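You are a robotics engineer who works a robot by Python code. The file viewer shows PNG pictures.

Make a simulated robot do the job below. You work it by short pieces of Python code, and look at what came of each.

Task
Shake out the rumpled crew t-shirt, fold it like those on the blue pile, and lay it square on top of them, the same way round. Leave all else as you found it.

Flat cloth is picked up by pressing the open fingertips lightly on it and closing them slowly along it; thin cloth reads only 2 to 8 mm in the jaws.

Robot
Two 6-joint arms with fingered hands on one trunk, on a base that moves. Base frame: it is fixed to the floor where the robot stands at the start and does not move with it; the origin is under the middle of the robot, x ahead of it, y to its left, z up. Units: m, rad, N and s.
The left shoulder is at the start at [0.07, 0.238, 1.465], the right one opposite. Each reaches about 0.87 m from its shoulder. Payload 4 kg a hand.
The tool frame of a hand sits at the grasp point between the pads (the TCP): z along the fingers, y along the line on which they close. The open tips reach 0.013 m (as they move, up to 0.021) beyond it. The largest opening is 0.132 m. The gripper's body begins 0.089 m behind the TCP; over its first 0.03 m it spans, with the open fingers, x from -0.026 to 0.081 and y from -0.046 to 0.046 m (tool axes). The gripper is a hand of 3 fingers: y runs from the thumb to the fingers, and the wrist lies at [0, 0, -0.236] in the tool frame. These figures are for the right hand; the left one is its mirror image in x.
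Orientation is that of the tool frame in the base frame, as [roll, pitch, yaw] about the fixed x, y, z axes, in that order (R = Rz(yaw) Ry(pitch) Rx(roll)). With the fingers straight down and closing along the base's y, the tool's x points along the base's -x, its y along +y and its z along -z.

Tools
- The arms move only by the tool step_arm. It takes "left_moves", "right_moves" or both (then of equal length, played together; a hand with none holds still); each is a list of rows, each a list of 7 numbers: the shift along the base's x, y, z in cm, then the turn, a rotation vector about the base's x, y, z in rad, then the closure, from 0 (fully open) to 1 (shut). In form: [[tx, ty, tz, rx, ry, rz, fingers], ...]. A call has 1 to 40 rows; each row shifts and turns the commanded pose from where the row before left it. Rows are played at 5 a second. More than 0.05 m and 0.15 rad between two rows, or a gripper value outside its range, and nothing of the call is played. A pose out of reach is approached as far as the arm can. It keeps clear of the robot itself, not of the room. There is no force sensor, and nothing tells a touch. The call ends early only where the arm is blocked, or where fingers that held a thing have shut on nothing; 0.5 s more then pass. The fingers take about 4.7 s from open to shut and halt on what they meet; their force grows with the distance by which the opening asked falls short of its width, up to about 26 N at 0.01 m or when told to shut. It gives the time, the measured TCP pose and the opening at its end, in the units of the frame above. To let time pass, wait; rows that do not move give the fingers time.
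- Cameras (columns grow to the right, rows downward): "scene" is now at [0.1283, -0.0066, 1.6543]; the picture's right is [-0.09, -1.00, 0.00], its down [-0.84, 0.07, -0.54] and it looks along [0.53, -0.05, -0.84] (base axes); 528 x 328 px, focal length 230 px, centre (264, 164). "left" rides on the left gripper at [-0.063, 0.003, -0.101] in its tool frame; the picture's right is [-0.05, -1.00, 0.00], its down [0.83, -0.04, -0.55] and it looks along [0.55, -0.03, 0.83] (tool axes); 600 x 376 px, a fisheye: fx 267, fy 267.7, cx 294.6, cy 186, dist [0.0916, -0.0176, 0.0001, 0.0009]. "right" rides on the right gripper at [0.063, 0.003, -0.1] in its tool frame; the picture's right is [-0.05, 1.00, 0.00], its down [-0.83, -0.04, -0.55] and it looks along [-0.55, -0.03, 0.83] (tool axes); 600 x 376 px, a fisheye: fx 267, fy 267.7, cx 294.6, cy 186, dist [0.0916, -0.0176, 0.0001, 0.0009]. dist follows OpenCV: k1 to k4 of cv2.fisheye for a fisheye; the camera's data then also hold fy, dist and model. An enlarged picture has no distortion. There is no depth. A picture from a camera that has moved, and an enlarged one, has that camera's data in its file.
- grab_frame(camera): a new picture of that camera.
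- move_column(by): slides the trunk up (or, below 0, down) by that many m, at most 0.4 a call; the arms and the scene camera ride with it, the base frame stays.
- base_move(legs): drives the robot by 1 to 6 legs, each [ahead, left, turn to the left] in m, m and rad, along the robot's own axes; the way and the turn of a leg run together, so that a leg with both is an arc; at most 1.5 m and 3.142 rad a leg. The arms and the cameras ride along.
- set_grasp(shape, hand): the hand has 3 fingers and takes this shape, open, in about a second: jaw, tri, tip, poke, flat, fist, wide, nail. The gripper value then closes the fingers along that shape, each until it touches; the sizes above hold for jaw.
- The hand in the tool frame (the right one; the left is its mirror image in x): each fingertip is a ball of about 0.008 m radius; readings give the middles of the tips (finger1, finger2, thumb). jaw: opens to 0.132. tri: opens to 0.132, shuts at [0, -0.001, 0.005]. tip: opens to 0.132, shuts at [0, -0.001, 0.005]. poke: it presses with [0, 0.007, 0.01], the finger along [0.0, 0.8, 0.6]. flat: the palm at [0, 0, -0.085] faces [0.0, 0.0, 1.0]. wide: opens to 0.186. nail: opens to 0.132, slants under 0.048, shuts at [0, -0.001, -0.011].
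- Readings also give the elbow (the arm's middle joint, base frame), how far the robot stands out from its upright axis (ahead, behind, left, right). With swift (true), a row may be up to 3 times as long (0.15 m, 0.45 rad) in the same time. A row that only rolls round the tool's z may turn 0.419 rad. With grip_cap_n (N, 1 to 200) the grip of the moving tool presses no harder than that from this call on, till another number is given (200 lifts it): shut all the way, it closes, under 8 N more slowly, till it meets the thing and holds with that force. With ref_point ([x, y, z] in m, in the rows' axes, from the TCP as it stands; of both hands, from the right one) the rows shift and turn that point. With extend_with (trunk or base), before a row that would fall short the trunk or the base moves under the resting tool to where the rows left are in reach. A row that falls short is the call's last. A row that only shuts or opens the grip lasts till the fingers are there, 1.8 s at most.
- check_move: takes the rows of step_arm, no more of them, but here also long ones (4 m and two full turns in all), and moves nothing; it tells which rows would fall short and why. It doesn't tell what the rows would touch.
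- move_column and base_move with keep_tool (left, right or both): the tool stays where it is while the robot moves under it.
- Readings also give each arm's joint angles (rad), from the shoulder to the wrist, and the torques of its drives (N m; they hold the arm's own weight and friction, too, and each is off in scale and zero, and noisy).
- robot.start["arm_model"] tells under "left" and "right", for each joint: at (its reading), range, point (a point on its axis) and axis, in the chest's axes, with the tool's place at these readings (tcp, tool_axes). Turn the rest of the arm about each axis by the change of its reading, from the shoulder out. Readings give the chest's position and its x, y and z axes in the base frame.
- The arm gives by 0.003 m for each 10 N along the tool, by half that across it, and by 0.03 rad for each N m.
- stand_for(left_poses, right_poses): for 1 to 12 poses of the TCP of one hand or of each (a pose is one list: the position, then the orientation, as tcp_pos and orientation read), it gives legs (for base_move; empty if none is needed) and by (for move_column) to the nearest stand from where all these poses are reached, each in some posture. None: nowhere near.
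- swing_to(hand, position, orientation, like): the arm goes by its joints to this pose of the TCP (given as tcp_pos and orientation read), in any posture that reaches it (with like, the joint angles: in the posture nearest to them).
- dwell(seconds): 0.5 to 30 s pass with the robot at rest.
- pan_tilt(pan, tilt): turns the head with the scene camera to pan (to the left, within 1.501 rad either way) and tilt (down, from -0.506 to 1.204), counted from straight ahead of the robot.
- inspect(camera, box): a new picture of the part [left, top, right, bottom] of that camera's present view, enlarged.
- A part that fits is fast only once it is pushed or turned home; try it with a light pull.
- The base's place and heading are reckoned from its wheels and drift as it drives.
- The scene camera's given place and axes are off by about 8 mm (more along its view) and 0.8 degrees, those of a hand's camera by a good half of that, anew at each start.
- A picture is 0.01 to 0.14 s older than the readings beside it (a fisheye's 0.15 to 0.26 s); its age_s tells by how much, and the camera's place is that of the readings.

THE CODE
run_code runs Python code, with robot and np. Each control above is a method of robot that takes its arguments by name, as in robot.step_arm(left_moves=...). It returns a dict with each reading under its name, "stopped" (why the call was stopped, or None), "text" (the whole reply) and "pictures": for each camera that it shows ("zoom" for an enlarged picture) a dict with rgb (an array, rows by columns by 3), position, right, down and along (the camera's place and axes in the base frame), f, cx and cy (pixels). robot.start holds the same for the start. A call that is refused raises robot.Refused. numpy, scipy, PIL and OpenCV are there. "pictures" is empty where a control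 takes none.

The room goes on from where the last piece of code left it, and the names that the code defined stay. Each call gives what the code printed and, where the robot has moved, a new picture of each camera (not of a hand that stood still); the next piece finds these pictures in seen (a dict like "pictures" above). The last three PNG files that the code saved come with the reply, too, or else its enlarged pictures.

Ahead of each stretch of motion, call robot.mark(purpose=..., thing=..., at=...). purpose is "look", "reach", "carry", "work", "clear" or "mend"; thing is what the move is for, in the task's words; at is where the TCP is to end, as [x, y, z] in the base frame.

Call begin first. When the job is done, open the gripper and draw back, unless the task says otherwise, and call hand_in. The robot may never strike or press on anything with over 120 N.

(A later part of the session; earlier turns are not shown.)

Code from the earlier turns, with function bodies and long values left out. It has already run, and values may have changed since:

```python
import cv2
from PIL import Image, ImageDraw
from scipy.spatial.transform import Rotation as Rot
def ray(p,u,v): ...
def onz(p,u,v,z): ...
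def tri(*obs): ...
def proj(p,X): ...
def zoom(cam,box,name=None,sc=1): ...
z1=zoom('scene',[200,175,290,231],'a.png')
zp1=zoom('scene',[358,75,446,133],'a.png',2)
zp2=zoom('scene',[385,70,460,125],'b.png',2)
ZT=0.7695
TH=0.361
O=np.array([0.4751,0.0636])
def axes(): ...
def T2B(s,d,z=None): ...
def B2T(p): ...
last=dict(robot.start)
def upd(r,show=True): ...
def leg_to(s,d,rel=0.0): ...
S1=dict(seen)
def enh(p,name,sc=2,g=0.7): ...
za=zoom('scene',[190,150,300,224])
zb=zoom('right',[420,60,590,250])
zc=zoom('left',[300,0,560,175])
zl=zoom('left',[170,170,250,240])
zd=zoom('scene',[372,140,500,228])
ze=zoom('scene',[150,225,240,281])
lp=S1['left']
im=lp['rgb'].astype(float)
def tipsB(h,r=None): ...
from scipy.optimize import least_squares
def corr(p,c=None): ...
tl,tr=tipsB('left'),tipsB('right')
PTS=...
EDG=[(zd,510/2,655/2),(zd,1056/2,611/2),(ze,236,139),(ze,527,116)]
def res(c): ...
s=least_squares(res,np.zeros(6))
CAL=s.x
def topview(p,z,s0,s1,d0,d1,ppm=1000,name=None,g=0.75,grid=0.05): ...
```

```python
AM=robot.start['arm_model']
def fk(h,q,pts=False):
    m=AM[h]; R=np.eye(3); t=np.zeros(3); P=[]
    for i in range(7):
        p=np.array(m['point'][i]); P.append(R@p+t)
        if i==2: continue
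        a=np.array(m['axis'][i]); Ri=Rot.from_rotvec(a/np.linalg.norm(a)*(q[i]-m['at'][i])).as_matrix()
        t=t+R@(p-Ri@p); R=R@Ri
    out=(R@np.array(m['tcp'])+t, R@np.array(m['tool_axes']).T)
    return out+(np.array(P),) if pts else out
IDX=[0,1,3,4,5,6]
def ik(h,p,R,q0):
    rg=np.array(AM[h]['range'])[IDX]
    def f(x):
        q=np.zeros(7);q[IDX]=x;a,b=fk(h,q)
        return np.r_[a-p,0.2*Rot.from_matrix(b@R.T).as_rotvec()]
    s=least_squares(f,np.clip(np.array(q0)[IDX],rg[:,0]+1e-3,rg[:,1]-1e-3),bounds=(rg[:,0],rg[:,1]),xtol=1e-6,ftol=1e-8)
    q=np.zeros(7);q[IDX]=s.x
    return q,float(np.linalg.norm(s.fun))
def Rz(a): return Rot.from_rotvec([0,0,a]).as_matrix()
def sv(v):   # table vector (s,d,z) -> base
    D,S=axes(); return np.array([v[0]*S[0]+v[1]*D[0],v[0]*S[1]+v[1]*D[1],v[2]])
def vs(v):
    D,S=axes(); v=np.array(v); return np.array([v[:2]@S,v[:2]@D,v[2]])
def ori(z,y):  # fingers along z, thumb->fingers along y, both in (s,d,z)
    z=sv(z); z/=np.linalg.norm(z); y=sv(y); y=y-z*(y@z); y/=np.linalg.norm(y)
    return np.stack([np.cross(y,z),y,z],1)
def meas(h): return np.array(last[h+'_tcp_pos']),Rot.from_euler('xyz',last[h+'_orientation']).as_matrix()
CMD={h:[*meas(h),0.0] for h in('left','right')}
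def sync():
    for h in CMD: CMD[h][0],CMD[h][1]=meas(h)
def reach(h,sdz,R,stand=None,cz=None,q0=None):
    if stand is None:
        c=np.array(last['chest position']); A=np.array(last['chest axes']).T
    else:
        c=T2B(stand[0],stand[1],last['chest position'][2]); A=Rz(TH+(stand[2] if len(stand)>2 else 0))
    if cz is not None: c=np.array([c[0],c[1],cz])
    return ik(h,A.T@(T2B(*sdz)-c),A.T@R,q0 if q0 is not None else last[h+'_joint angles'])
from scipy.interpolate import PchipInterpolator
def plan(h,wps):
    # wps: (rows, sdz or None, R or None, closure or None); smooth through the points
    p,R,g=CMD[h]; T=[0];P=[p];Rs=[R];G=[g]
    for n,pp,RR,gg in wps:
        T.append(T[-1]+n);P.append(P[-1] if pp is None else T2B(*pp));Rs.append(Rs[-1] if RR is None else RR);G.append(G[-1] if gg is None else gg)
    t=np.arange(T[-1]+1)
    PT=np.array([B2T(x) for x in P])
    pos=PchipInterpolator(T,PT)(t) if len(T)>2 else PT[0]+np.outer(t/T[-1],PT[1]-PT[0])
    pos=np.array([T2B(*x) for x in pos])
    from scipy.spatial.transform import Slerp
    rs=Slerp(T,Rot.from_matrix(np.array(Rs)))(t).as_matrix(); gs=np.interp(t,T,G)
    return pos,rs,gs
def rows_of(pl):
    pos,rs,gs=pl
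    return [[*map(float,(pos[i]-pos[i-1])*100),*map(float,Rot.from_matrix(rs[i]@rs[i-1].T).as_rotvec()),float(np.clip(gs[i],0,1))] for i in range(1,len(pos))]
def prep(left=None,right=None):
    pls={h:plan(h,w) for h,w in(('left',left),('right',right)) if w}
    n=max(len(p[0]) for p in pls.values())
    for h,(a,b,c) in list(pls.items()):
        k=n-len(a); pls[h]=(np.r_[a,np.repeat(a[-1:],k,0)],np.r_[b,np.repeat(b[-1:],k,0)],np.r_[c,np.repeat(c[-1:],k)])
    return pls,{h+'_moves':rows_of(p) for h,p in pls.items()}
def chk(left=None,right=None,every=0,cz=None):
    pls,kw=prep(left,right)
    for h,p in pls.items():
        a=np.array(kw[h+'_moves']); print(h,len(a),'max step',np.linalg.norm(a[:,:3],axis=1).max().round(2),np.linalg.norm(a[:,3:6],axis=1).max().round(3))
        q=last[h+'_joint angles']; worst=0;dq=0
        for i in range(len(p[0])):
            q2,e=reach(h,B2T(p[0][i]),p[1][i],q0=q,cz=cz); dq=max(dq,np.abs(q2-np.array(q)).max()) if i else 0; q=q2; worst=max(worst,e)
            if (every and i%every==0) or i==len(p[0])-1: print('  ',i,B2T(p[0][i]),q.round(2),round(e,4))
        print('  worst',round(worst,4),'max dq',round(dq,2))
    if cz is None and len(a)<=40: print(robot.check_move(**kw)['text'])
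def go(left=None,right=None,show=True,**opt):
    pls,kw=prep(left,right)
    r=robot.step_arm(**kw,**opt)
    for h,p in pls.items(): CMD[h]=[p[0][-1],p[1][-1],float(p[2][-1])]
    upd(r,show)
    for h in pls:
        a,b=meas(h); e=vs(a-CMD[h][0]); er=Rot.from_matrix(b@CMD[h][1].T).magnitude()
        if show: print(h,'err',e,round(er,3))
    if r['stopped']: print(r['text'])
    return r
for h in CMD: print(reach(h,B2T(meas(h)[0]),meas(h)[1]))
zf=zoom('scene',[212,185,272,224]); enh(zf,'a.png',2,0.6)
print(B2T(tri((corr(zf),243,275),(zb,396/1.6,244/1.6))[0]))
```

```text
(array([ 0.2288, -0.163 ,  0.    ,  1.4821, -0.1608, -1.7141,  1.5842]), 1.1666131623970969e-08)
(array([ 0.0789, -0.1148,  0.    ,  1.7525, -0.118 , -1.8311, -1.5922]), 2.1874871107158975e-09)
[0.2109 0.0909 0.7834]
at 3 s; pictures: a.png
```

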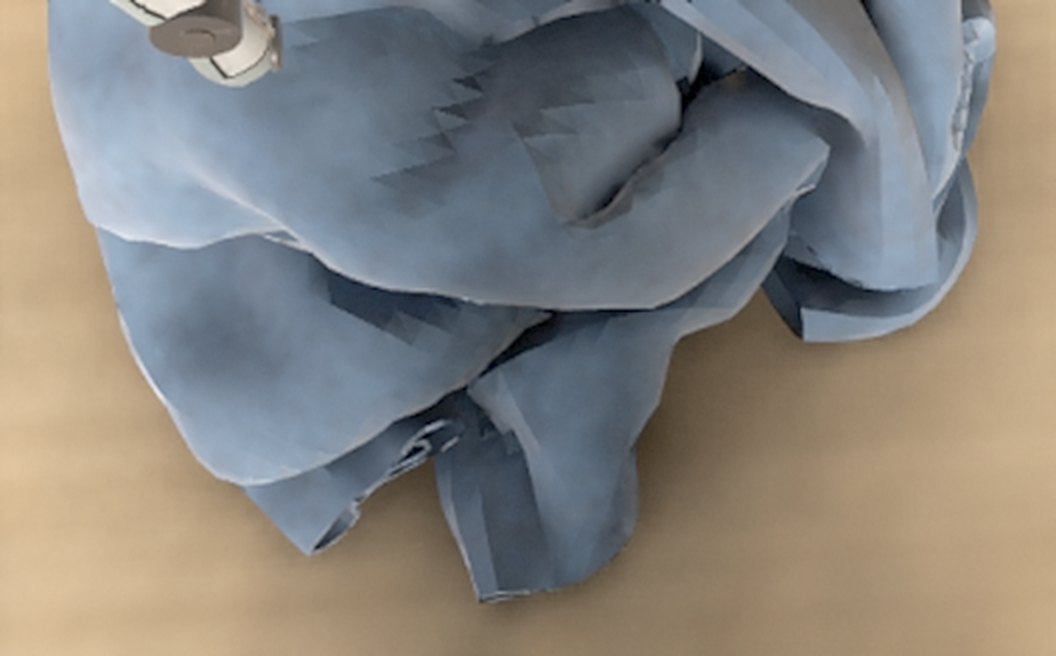

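```python
Rg=ori([0.05,0.25,-1],[-np.cos(0.3),-np.sin(0.3),0])
w=[(4,(0.17,0.10,0.92),None,0.25),(5,(0.226,0.095,0.84),Rg,0.5)]
chk(left=w)
print(reach('left',(0.226,0.11,0.785),Rg))
for p,zz in [((0.25,0.2,1.65),[0.5,1,0]),((0.25,0.2,1.65),[0.6,1,0.3]),((0.22,0.2,1.7),[0.5,1,0.2])]:
    print(p,reach('left',p,ori(zz,[-1,0,0])))
```

```text
left 9 max step 2.85 0.077
   9 [0.226 0.095 0.84 ] [-0.08 -0.4   0.    1.39 -0.33 -1.09  1.9 ] 0.0131
  worst 0.0136 max dq 0.13
left hand would fall short: row 1, 2, 3, 4, 5, 6, 7, 8, 9 (row 1: the arm would meet the robot's body; short by 0.027 m and 0.0 rad; no clear posture reaches the last pose from here; it does with the base -0.141 m ahead and -0.141 to the left; it does with the tool turned by [-0.401, -0.314, -0.122] rad about the base axes; with extend_with the robot looks for a place from which the rows are in reach)
left fingertips at the last pose, as now bent (base frame): [[0.609, -0.048, 0.83], [0.59, -0.062, 0.825], [0.687, -0.174, 0.846]]
(array([ 0.0411, -0.3652,  0.    ,  1.0784, -0.3979, -0.9031,  2.0473]), 3.988257672716748e-10)
(0.25, 0.2, 1.65) (array([ 1.0773, -0.4014,  0.    ,  2.2115,  0.2213, -1.8156,  1.4306]), 0.033673500410698665)
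(0.25, 0.2, 1.65) (array([ 0.8552, -0.4014,  0.    ,  2.2884,  0.3833, -1.4744,  1.165 ]), 0.030553552312663358)
(0.22, 0.2, 1.7) (array([ 1.0881, -0.4014,  0.    ,  2.2383,  0.1786, -1.6514,  1.3311]), 0.014513189317818276)
at 3 s; pictures: scene
```

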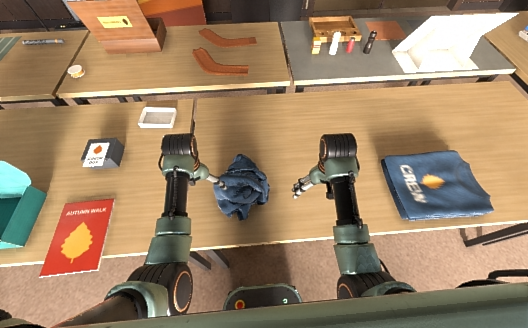

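```python
o,d=ray(zb,708/1.6,570/1.6); o=B2T(o); d=vs(d)
for s in (0.1,0.13,0.16,0.2): print(o+d*(s-o[0])/d[0])
print(B2T(tri((corr(za),545/2,430/2),(zc,400/1.6,752/1.6))[0]))
st=(0.43,-0.33)
print(reach('left',(0.226,0.11,0.785),Rg,stand=st),reach('left',(0.226,0.095,0.84),Rg,stand=st))
for p,zz in [((0.38,0.2,1.65),[0.7,1,0]),((0.38,0.2,1.65),[0.7,1,0.3]),((0.35,0.2,1.7),[0.6,1,0.2])]:
    print(p,reach('left',p,ori(zz,[-1,0,0]),stand=st))
# how far inward can the wrist come, for several heights (checks only)
def can(h,sdz,R,g=0):
    pls,kw=prep(**{h:[(1,sdz,R,g)]})
    return robot.check_move(**kw)['text'].split('\n')[0]
for z in (0.85,1.1,1.4,1.65):
    for s in (0.08,0.12,0.16):
        print(z,s,can('left',(s,0.25,z),ori([0,1,-1 if z<1.2 else 0],[-1,0,0]))[:170])
```

```text
[0.1    0.1905 0.8399]
[0.13   0.1788 0.858 ]
[0.16   0.1671 0.876 ]
[0.2    0.1514 0.9001]
[0.2438 0.1394 0.8615]
(array([-0.01  , -0.0495,  0.    ,  1.2469,  0.0005, -0.9942,  1.8509]), 4.348673213882643e-14) (array([-0.1171, -0.0618,  0.    ,  1.541 , -0.0102, -1.1815,  1.8457]), 1.2769685812209764e-13)
(0.38, 0.2, 1.65) (array([ 1.0372, -0.3602,  0.    ,  2.2402,  0.2988, -1.7823,  1.4476]), 4.9267619115517965e-08)
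(0.38, 0.2, 1.65) (array([ 0.8327, -0.4014,  0.    ,  2.3132,  0.3685, -1.4679,  1.1643]), 0.004165585696814025)
(0.35, 0.2, 1.7) (array([ 1.0836, -0.2607,  0.    ,  2.2443,  0.3238, -1.6305,  1.4184]), 1.7396186299002729e-10)
0.85 0.08 every row is in reach
0.85 0.12 left hand would fall short: row 1 (row 1: the arm would meet the robot's body; short by 0.121 m and 0.733 rad; another posture of the arm reaches the last pose; with exte
0.85 0.16 left hand would fall short: row 1 (row 1: the arm would meet the robot's body; short by 0.141 m and 0.785 rad; no clear posture reaches the last pose from here; it does w
1.1 0.08 left hand would fall short: row 1 (row 1: the arm would meet the robot's body; short by 0.167 m and 0.716 rad; the last pose is in reach with the trunk moved by -0.25 m; 
1.1 0.12 left hand would fall short: row 1 (row 1: the arm would meet the robot's body; short by 0.179 m and 0.768 rad; no clear posture reaches the last pose from here; it does w
1.1 0.16 left hand would fall short: row 1 (row 1: the arm would meet the robot's body; short by 0.19 m and 0.785 rad; no clear posture reaches the last pose from here; it does wi
1.4 0.08 left hand would fall short: row 1 (row 1: the arm would meet the robot's body; short by 0.459 m and 1.553 rad; the last pose is in reach with the trunk moved by -0.25 m; 
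1.4 0.12 left hand would fall short: row 1 (row 1: the arm would meet the robot's body; short by 0.462 m and 1.553 rad; the last pose is in reach with the trunk moved by -0.35 m; 
1.4 0.16 left hand would fall short: row 1 (row 1: the arm would meet the robot's body; short by 0.467 m and 1.553 rad; the last pose is in reach with the trunk moved by -0.45 m; 
1.65 0.08 left hand would fall short: row 1 (row 1: the arm would meet the robot's body; short by 0.705 m and 1.553 rad; another posture of the arm reaches the last pose; with exte
1.65 0.12 left hand would fall short: row 1 (row 1: the arm would meet the robot's body; short by 0.706 m and 1.553 rad; the last pose is in reach with the trunk moved by -0.1 m; w
1.65 0.16 left hand would fall short: row 1 (row 1: the arm would meet the robot's body; short by 0.71 m and 1.553 rad; the last pose is in reach with the trunk moved by -0.2 m; wi
at 3 s; pictures: scene
```

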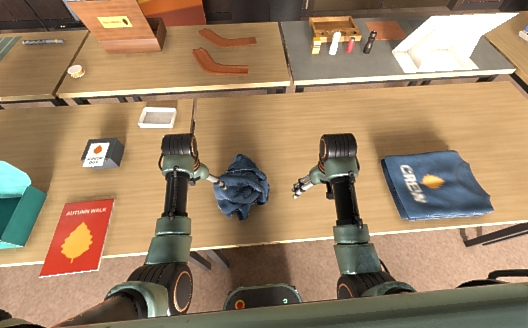

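```python
robot.mark(purpose='reach',thing='rumpled crew t-shirt',at=list(T2B(0.226,0.11,0.785)))
upd(robot.base_move(legs=[leg_to(0.43,-0.33)])); sync()
w=[(3,(0.235,0.095,0.915),None,0.25),(4,(0.226,0.09,0.84),Rg,0.5)]
pls,kw=prep(left=w); t=robot.check_move(**kw)['text']; print(t)
if t.startswith('every'): go(left=w); print(last['left_fingertips'])
```

```text
t 5.1 stopped None
left sdz [0.257  0.1566 0.9429] gap 0.1317 q [0.222, -0.166, 0.0, 1.497, -0.164, -1.719, 1.583]
right sdz [0.6367 0.105  0.9659] gap 0.1317 q [0.072, -0.117, 0.0, 1.766, -0.119, -1.836, -1.593]
robot sd [ 0.4346 -0.3314] rel head -0.006 chest z 1.4647
every row is in reach
left fingertips at the last pose, as now bent (base frame): [[0.605, -0.049, 0.83], [0.586, -0.064, 0.825], [0.683, -0.176, 0.846]]
t 7.5 stopped None
left sdz [0.2255 0.089  0.8403] gap 0.0648 q [-0.148, -0.058, 0.0, 1.58, -0.007, -1.185, 1.843]
right sdz [0.636  0.1049 0.9661] gap 0.1317 q [0.073, -0.117, 0.0, 1.765, -0.12, -1.834, -1.593]
robot sd [ 0.4344 -0.3314] rel head -0.006 chest z 1.4647
left err [-0.0005 -0.001   0.0003] 0.005
[[-0.0122, 0.0402, 0.0043], [0.0115, 0.0411, 0.0049], [0.0005, -0.0411, 0.0038]]
at 7 s; pictures: scene, right, left
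```

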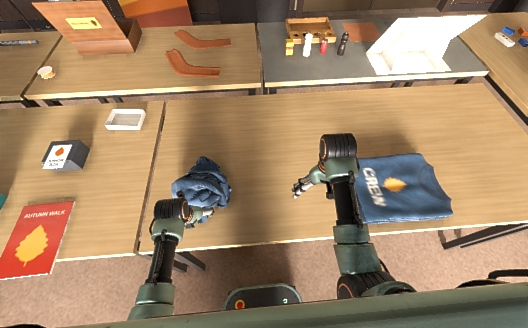

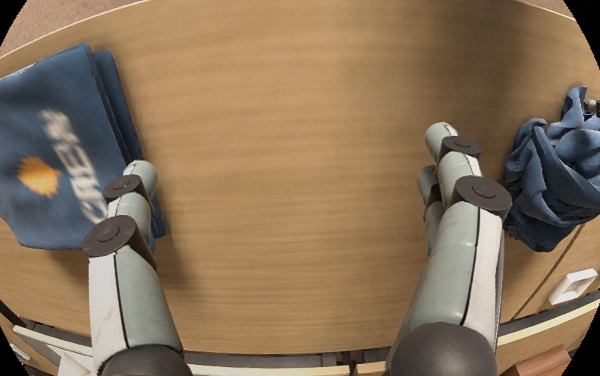

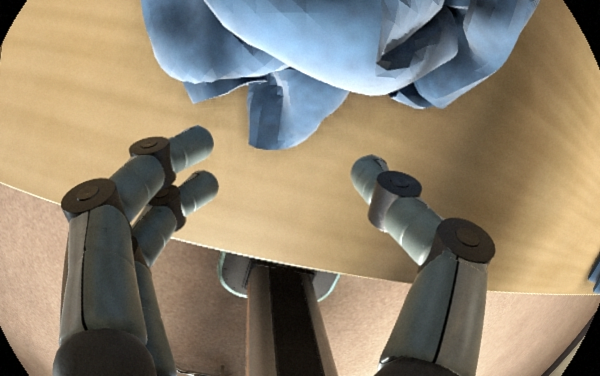

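```python
S2=dict(seen); lp=S2['left']
for uv in [(249,145),(285,148),(318,128),(249,85),(345,95),(192,103)]:
    print(uv,B2T(onz(lp,*uv,0.785)))
print(B2T(tri((lp,249,145),(zb,396/1.6,244/1.6))[0]))
print(proj(lp,[T2B(0.226,0.11,0.785),T2B(0.226,0.12,0.785)]))
for uv in [(100,222),(400,288),(550,294)]: print(B2T(onz(lp,*uv,ZT)))
zg=zoom('right',[480,60,600,260]); enh(zg,'a.png',1.5,0.6)
```

```text
(249, 145) [0.2037 0.0853 0.785 ]
(285, 148) [0.2262 0.0899 0.785 ]
(318, 128) [0.2424 0.1084 0.785 ]
(249, 85) [0.1935 0.1209 0.785 ]
(345, 95) [0.2519 0.1337 0.785 ]
(192, 103) [0.1629 0.1012 0.785 ]
[0.2046 0.085  0.7749]
[[294.5535 117.7728]
 [299.6242 102.4095]]
[ 0.0997 -0.0113  0.7695]
[ 0.384  -0.0154  0.7695]
[ 0.7373 -0.009   0.7695]
at 7 s; pictures: a.png
```

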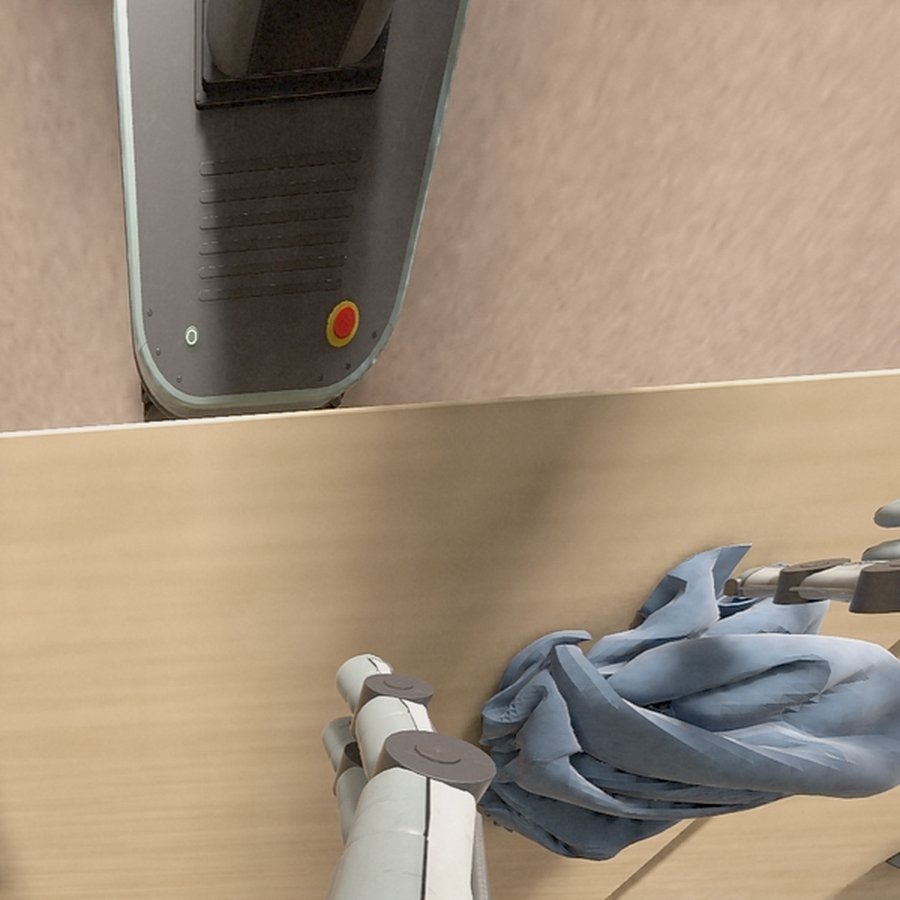

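```python
go(left=[(3,(0.222,0.104,0.787),None,0.5),(8,None,None,1.0),(3,None,None,1.0)])
print(last['left_fingertips'],last['left_joint torques'])
```

```text
t 10.6 stopped None
left sdz [0.2198 0.1046 0.7932] gap 0.0163 q [-0.051, -0.037, 0.0, 1.325, 0.007, -1.026, 1.848]
right sdz [0.6359 0.1043 0.9663] gap 0.1317 q [0.075, -0.117, 0.0, 1.761, -0.119, -1.834, -1.593]
robot sd [ 0.4344 -0.3314] rel head -0.006 chest z 1.4648
left err [-0.0022  0.0006  0.0062] 0.008
[[-0.0126, 0.0094, 0.0022], [0.0119, 0.0093, 0.0011], [-0.0006, -0.0087, -0.0002]] [2.77, -2.58, 0.15, 2.03, 0.69, 0.07, 0.05]
at 11 s; pictures: scene, left
```

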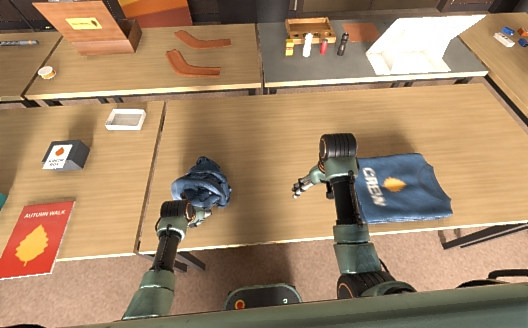

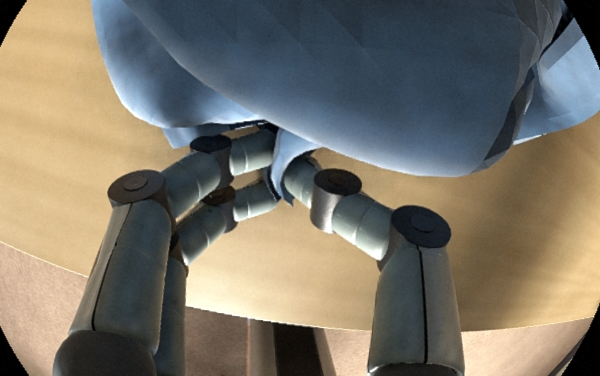

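```python
R1=ori([0.3,0.8,-0.7],[-1,0.1,0]); R2=ori([0.55,1,0.15],[-1,0.55,0])
w=[(3,(0.222,0.11,0.84),None,1),(10,(0.26,0.17,1.2),R1,1),(14,(0.35,0.17,1.66),R2,1)]
chk(left=w,every=4)
```

```text
left 27 max step 4.15 0.078
   0 [0.222 0.104 0.787] [-0.03 -0.04  0.    1.28  0.01 -1.    1.85] 0.0
   4 [0.2226 0.1139 0.8651] [-0.12 -0.04  0.    1.61  0.02 -1.19  1.8 ] 0.0
   8 [0.2351 0.1434 1.0049] [-0.19 -0.05  0.    2.04  0.1  -1.3   1.61] 0.0
   12 [0.2551 0.1686 1.164 ] [-0.07 -0.04  0.    2.34  0.22 -1.49  1.49] 0.0
   16 [0.2753 0.17   1.3024] [ 0.15 -0.03  0.    2.51  0.32 -1.65  1.51] 0.0068
   20 [0.2993 0.17   1.436 ] [ 0.52 -0.08  0.    2.51  0.38 -1.83  1.57] 0.0213
   24 [0.327  0.17   1.5656] [ 0.78 -0.34  0.    2.51  0.21 -1.85  1.42] 0.0039
   27 [0.35 0.17 1.66] [ 0.98 -0.4   0.    2.41  0.19 -1.76  1.41] 0.0013
  worst 0.0213 max dq 0.11
left hand would fall short: row 16, 17, 18, 19, 20, 21, 22, 23, 24, 25, 26, 27 (row 16: joint 3 at its end (1 is at the shoulder); short by 0.035 m and 0.07 rad; the last pose is in reach with the trunk moved by -0.05 m; with extend_with the robot looks for a place from which the rows are in reach)
left fingertips at the last pose, as now bent (base frame): [[0.758, -0.194, 1.673], [0.76, -0.195, 1.649], [0.755, -0.213, 1.661]]
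at 11 s; pictures: scene
```

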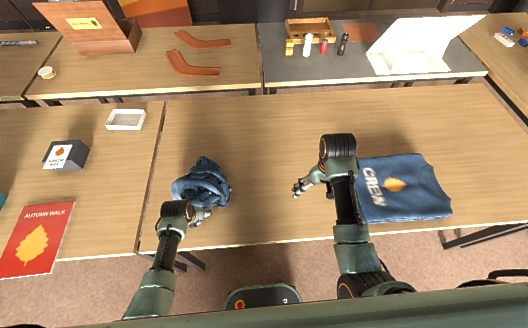

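```python
w=[(3,(0.222,0.115,0.84),None,1),(10,(0.26,0.23,1.2),R1,1),(14,(0.34,0.25,1.66),R2,1)]
def ok(left=None,right=None,**opt):
    pls,kw=prep(left,right); t=robot.check_move(**kw,**opt)['text']
    if not t.startswith('every'): print(t); return False
    return True
robot.mark(purpose='carry',thing='rumpled crew t-shirt',at=list(T2B(0.34,0.25,1.66)))
if ok(left=w): go(left=w); print(last['left_fingertips'])
```

```text
t 17.0 stopped None
left sdz [0.3396 0.249  1.6604] gap 0.0059 q [0.983, -0.202, 0.0, 2.194, 0.34, -1.513, 1.473]
right sdz [0.6362 0.1051 0.9659] gap 0.1317 q [0.07, -0.117, 0.0, 1.768, -0.12, -1.836, -1.593]
robot sd [ 0.4344 -0.3314] rel head -0.006 chest z 1.4647
left err [-0.0004 -0.001   0.0004] 0.007
[[-0.0121, 0.0086, 0.0039], [0.0119, 0.0076, 0.0026], [0.0001, -0.0088, 0.0034]]
at 17 s; pictures: scene, left
```

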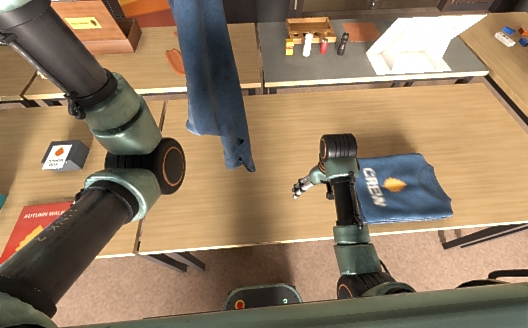

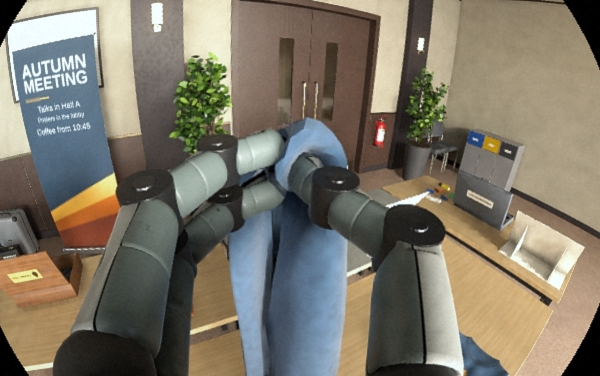

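```python
zh=zoom('scene',[150,0,330,190]); enh(zh,'b.png',2,0.6)
robot.mark(purpose='look',thing='rumpled crew t-shirt',at=list(meas('left')[0]))
r=upd(robot.pan_tilt(pan=0.1,tilt=0.55),False)
zi=zoom('scene',[130,0,400,170]); enh(zi,'a.png',2,0.6)
zj=zoom('scene',[130,140,400,310]); enh(zj,'c.png',2,0.6)
```

```text
at 20 s; pictures: scene, b.png, a.png, c.png
```

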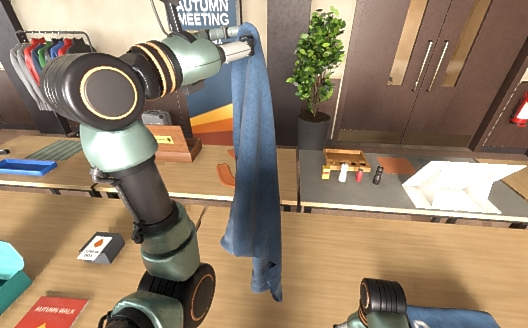

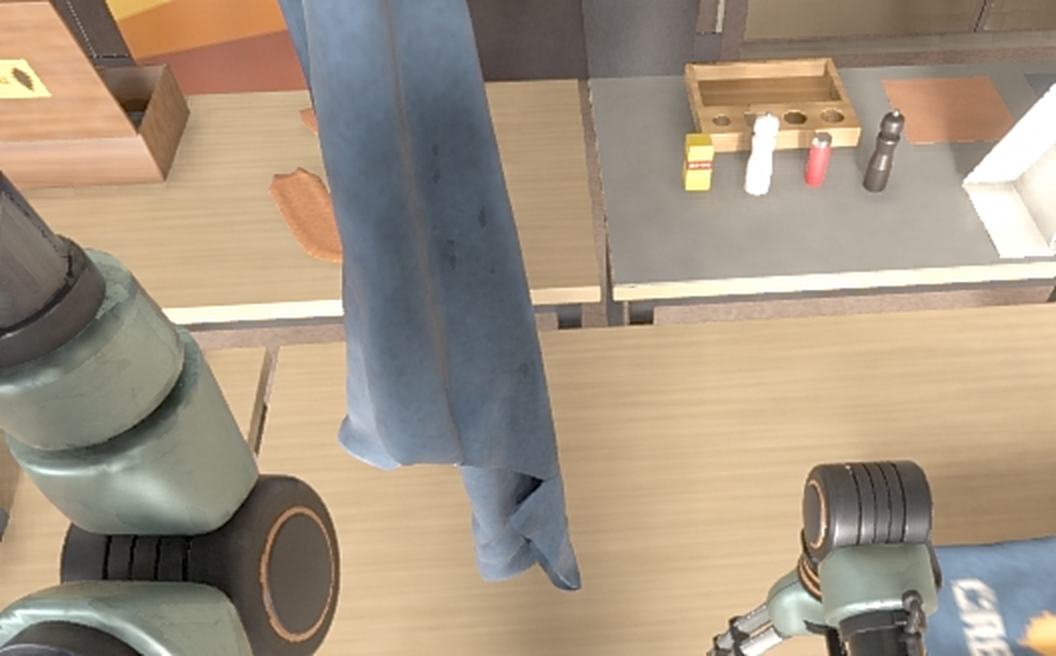

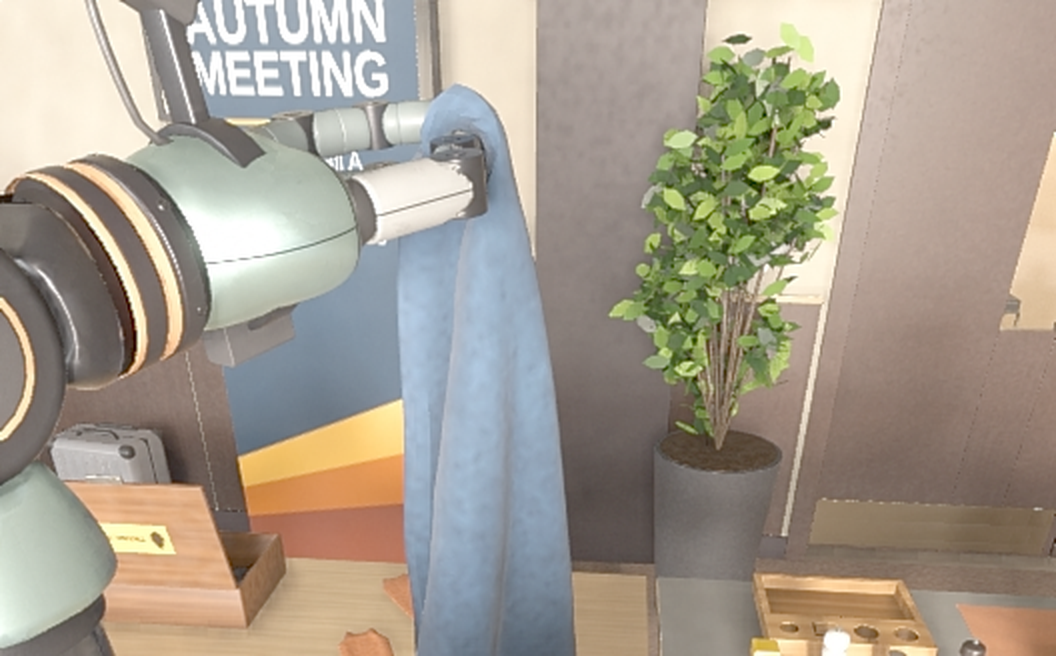

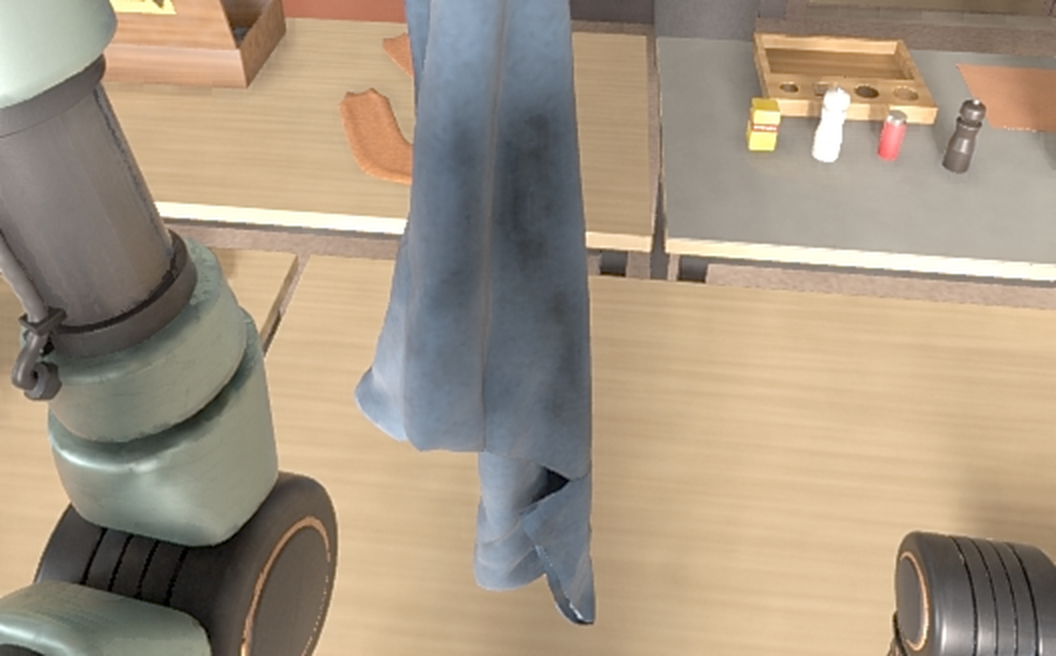

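```python
zk=zoom('scene',[205,225,325,310]); enh(zk,'a.png',2,0.6)
rp=robot.grab_frame(camera='right')['pictures']['right']; enh(rp,'b.png',1.6,0.6)
```

```text
at 20 s; pictures: a.png, b.png
```

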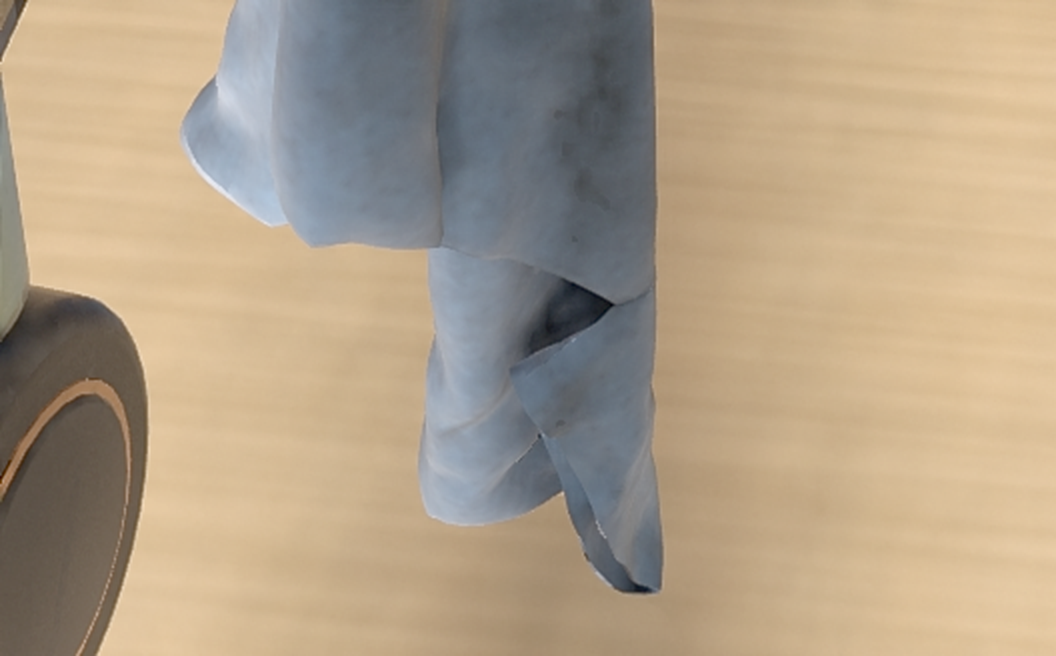

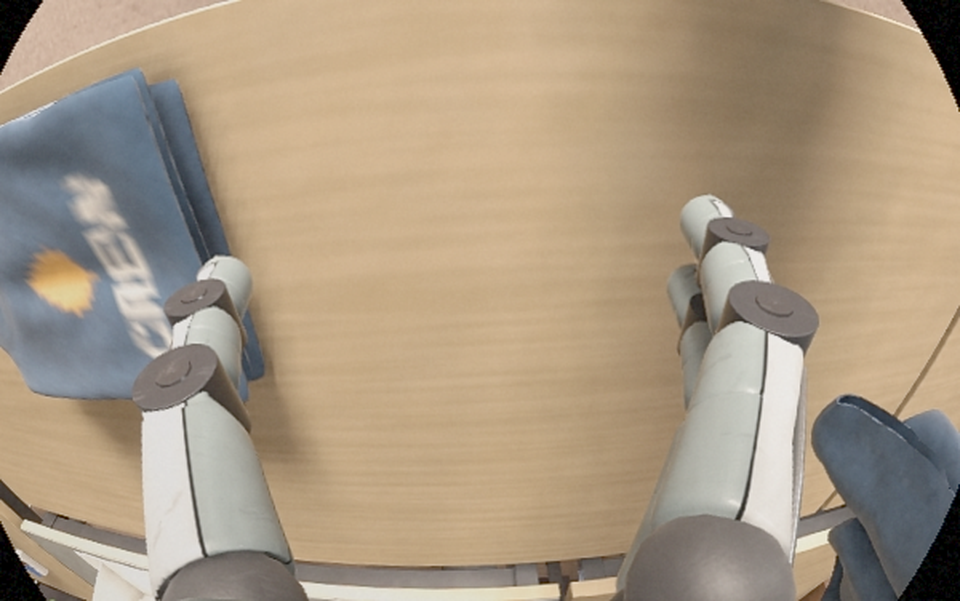

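```python
S3=dict(seen)
X,e=tri((corr(zk),645/2,592/2),(rp,842/1.6,397/1.6)); print(B2T(X),e)
X,e=tri((corr(zk),470/2,524/2),(rp,925/1.6,412/1.6)); print(B2T(X),e)
def ond(p,u,v,dd):
    o,d=ray(p,u,v);o=B2T(o);d=vs(d);return o+d*(dd-o[1])/d[1]
for uv in [(182,130),(310,245),(610,303),(515,370),(650,595),(655,400),(430,510)]:
    print(uv,ond(corr(zk),uv[0]/2,uv[1]/2,0.25))
Ra=ori([-1,0.55,-0.25],[-0.55,-1,0])
print(vs(Ra[:,0]))
w=[(9,(0.53,0.16,0.93),Ra,0.2)]
chk(right=w)
```

```text
[0.4362 0.2025 0.9417] [0.0002, 0.0002]
[0.363  0.2144 0.9573] [0.0004, 0.0004]
(182, 130) [0.2504 0.25   1.1443]
(310, 245) [0.2958 0.25   1.0814]
(610, 303) [0.4151 0.25   1.0621]
(515, 370) [0.3775 0.25   1.0107]
(650, 595) [0.4408 0.25   0.8446]
(655, 400) [0.4358 0.25   0.9992]
(430, 510) [0.3397 0.25   0.8974]
[ 0.1875 -0.1031 -0.9768]
right 9 max step 1.39 0.186
   9 [0.53 0.16 0.93] [-0.07  0.11  0.    1.42  1.31 -1.02 -3.  ] 0.0557
  worst 0.0557 max dq 0.34
right hand would fall short: row 8, 9 (row 8: joint 6 at its end (1 is at the shoulder); short by 0.008 m and 0.105 rad; another posture of the arm reaches the last pose; with extend_with the robot looks for a place from which the rows are in reach)
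right fingertips at the last pose, as now bent (base frame): [[0.738, -0.363, 0.918], [0.738, -0.358, 0.941], [0.885, -0.382, 0.93]]
at 20 s; pictures: scene
```

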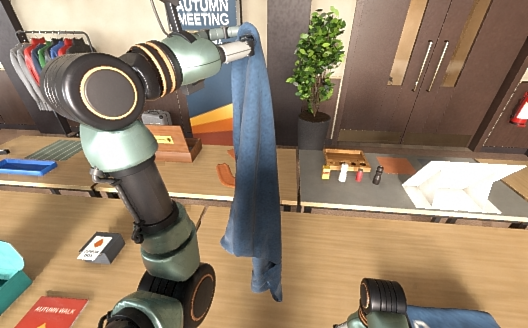

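```python
Ra=ori([-1,0.6,-0.05],[0,0,-1])
print(vs(Ra[:,0]))
w=[(12,(0.60,0.17,1.12),Ra,0.0)]
chk(right=w)
```

```text
[0.5145 0.8575 0.    ]
right 12 max step 1.43 0.23
   12 [0.6  0.17 1.12] [-1.15  2.53  0.    1.89  1.46  1.04 -3.  ] 0.0744
  worst 0.1169 max dq 1.43
right hand would fall short: row 2, 3, 4, 5, 6, 7, 8, 9, 10, 11, 12 (row 2: the arm would meet the robot's body; short by 0.015 m and 0.244 rad; another posture of the arm reaches the last pose; with extend_with the robot looks for a place from which the rows are in reach)
right fingertips at the last pose, as now bent (base frame): [[0.857, -0.438, 1.046], [0.834, -0.433, 1.046], [0.846, -0.43, 1.195]]
at 20 s; pictures: scene
```

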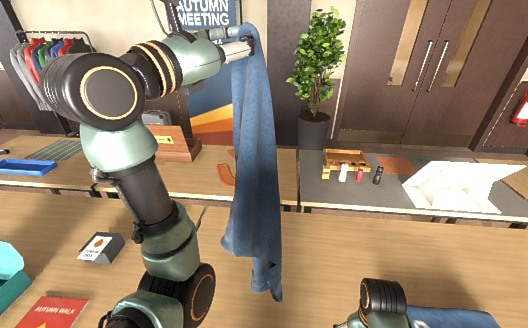

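```python
Ra=ori([-1,0.6,-0.05],[0,0,1])
print(vs(Ra[:,0]))
w=[(12,(0.60,0.17,1.12),Ra,0.0)]
chk(right=w)
```

```text
[-0.5145 -0.8575  0.    ]
right 12 max step 1.43 0.133
   12 [0.6  0.17 1.12] [-0.11  0.42  0.    1.65  1.96 -1.   -1.59] 0.0
  worst 0.0 max dq 0.22
every row is in reach
right fingertips at the last pose, as now bent (base frame): [[0.835, -0.427, 1.194], [0.858, -0.431, 1.194], [0.845, -0.437, 1.045]]
at 20 s; pictures: scene
```

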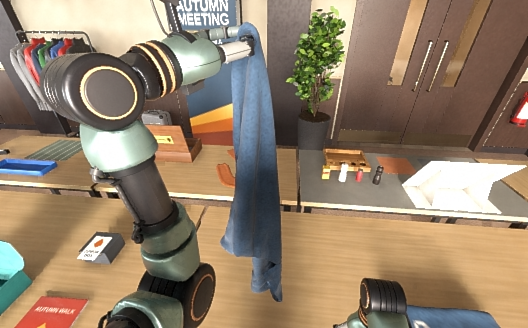

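```python
robot.mark(purpose='reach',thing='shoulder of the crew t-shirt',at=list(T2B(0.60,0.17,1.12)))
go(right=w)
rp=robot.grab_frame(camera='right')['pictures']['right']
def enhr(p,name,sc=2,g=0.6,k=0):
    a=(255*(np.rot90(p['rgb'],k)/255.)**g).astype(np.uint8); im=Image.fromarray(a); im.resize((int(im.width*sc),int(im.height*sc)),Image.LANCZOS).save(name)
enhr(rp,'a.png',2,0.6,1)
```

```text
t 23.1 stopped None
left sdz [0.3404 0.249  1.6603] gap 0.0059 q [0.983, -0.202, 0.0, 2.194, 0.34, -1.511, 1.473]
right sdz [0.5999 0.1688 1.12  ] gap 0.1321 q [-0.127, 0.424, 0.0, 1.667, 1.967, -0.993, -1.592]
robot sd [ 0.4344 -0.3314] rel head -0.006 chest z 1.4647
right err [-0.0001 -0.0012  0.    ] 0.002
at 23 s; pictures: scene, right, a.png
```

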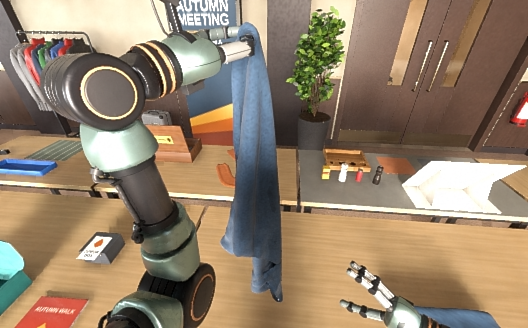

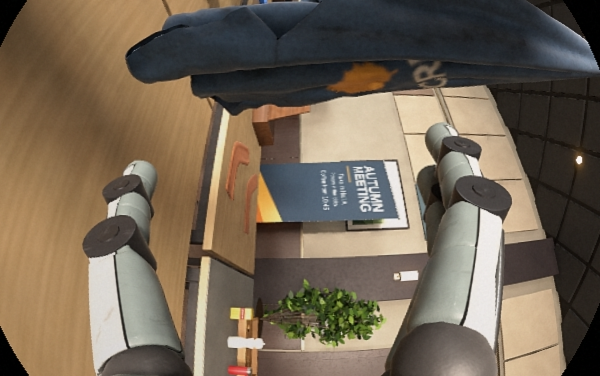

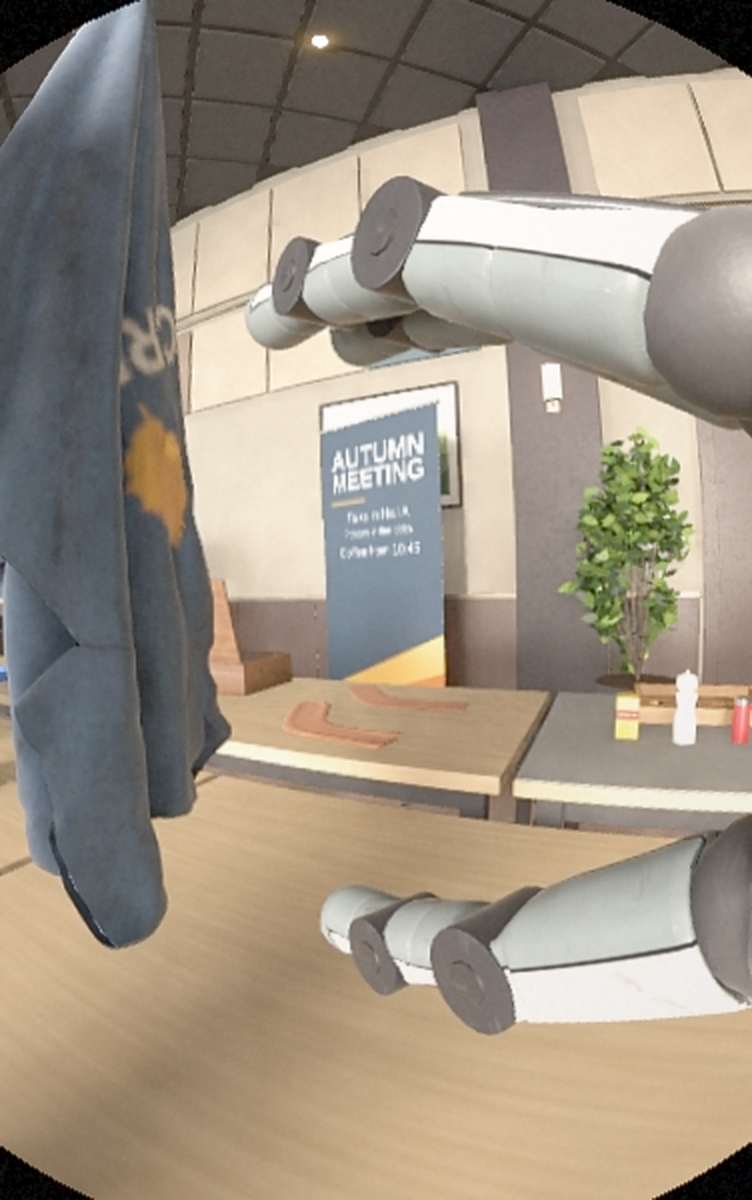

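```python
zm=zoom('right',[115,0,315,125]); enhr(zm,'a.png',1.8,0.5,1)
print(zm['rgb'].shape)
zn=zoom('scene',[235,245,305,310]); enh(zn,'b.png',2,0.55)
```

```text
(600, 600, 3)
at 23 s; pictures: a.png, b.png
```

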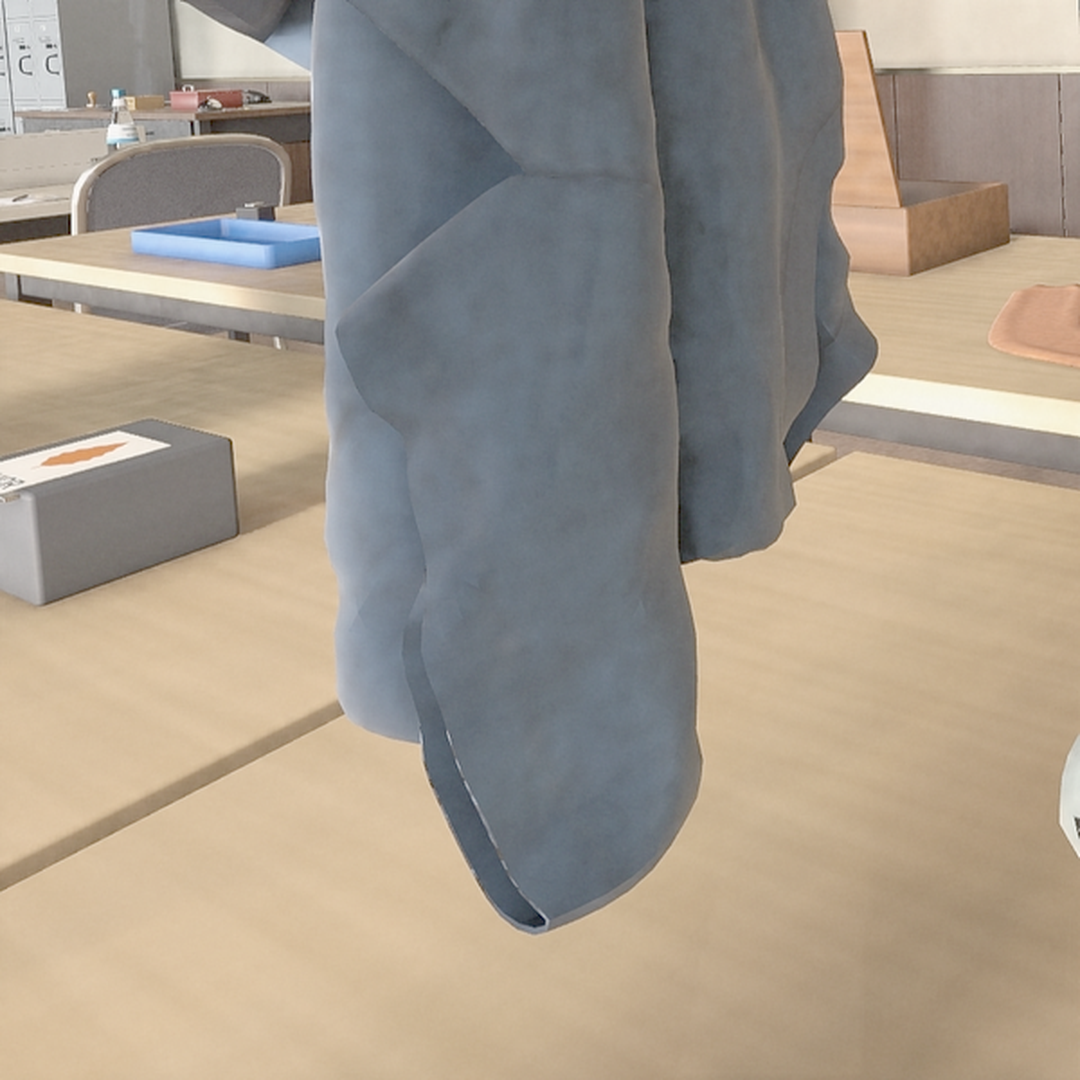

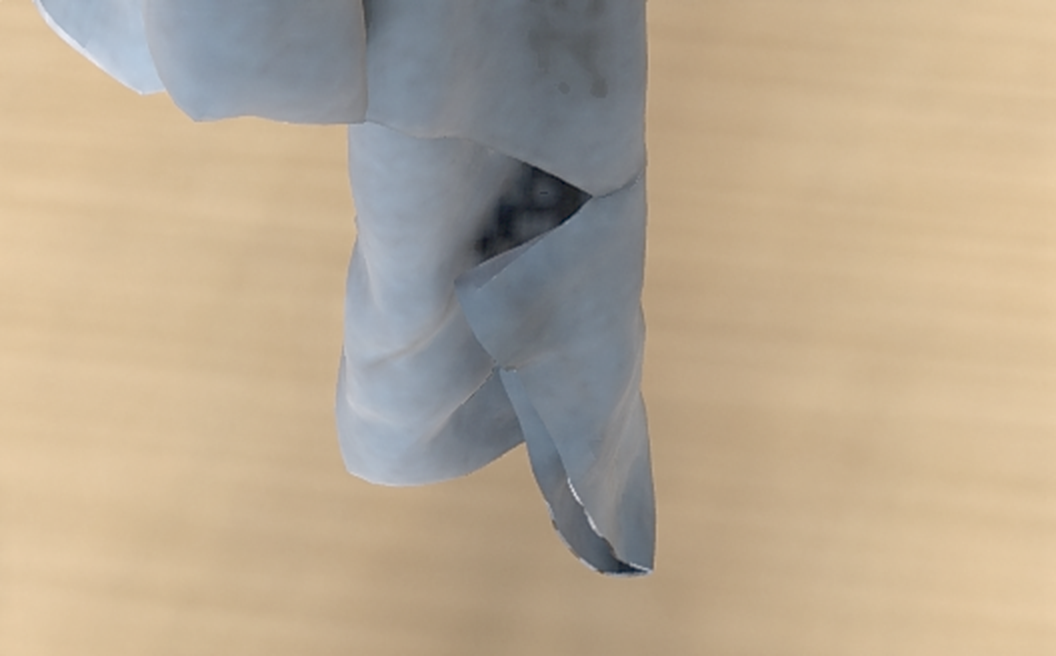

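```python
def ur(x,y,sc=1.8): return 599-y/sc,x/sc
for n,a,b in [('armpit',(592,197),(522,174)),('lowcorner',(456,285),(337,333)),('tip',(652,570),(548,922)),('mid',(505,370),(412,600)),('rightsil',(641,395),(700,770)),('back',(350,472),(345,715)),('back2',(440,484),(415,740))]:
    X,e=tri((corr(zn),a[0]/2,a[1]/2),(zm,*ur(*b))); print(n,B2T(X),e,np.linalg.norm(X-meas('left')[0]).round(3))
```

```text
armpit [0.4172 0.2237 1.0976] [0.0016, 0.0016] 0.568
lowcorner [0.3784 0.2088 1.0645] [0.006, 0.006] 0.598
tip [0.443  0.2008 0.947 ] [0.0002, 0.0002] 0.722
mid [0.3922 0.2161 1.0044] [0.0093, 0.0093] 0.659
rightsil [0.4362 0.2497 0.9498] [0.0045, 0.0045] 0.717
back [0.3465 0.2152 0.9576] [0.0004, 0.0004] 0.704
back2 [0.3754 0.2147 0.9585] [0.0002, 0.0002] 0.703
at 23 s; pictures: none, as the robot has not moved
```

```python
for a in [(182,130),(270,224),(312,246)]:
    X,e=tri((corr(zk),a[0]/2,a[1]/2),(zm,*ur(310,68))); print(a,B2T(X),e,np.linalg.norm(X-meas('left')[0]).round(3))
zo=zoom('right',[230,0,450,60]); enhr(zo,'a.png',1.8,0.5,1)
zq=zoom('scene',[205,10,295,66]); enh(zq,'b.png',2,0.6)
zr=zoom('scene',[200,180,310,280]); enh(zr,'c.png',2,0.6)
```

```text
(182, 130) [0.2426 0.2698 1.1185] [0.0001, 0.0001] 0.551
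(270, 224) [0.2879 0.2404 1.1164] [0.0066, 0.0066] 0.546
(312, 246) [0.3056 0.2319 1.117 ] [0.0063, 0.0063] 0.545
at 23 s; pictures: a.png, b.png, c.png
```

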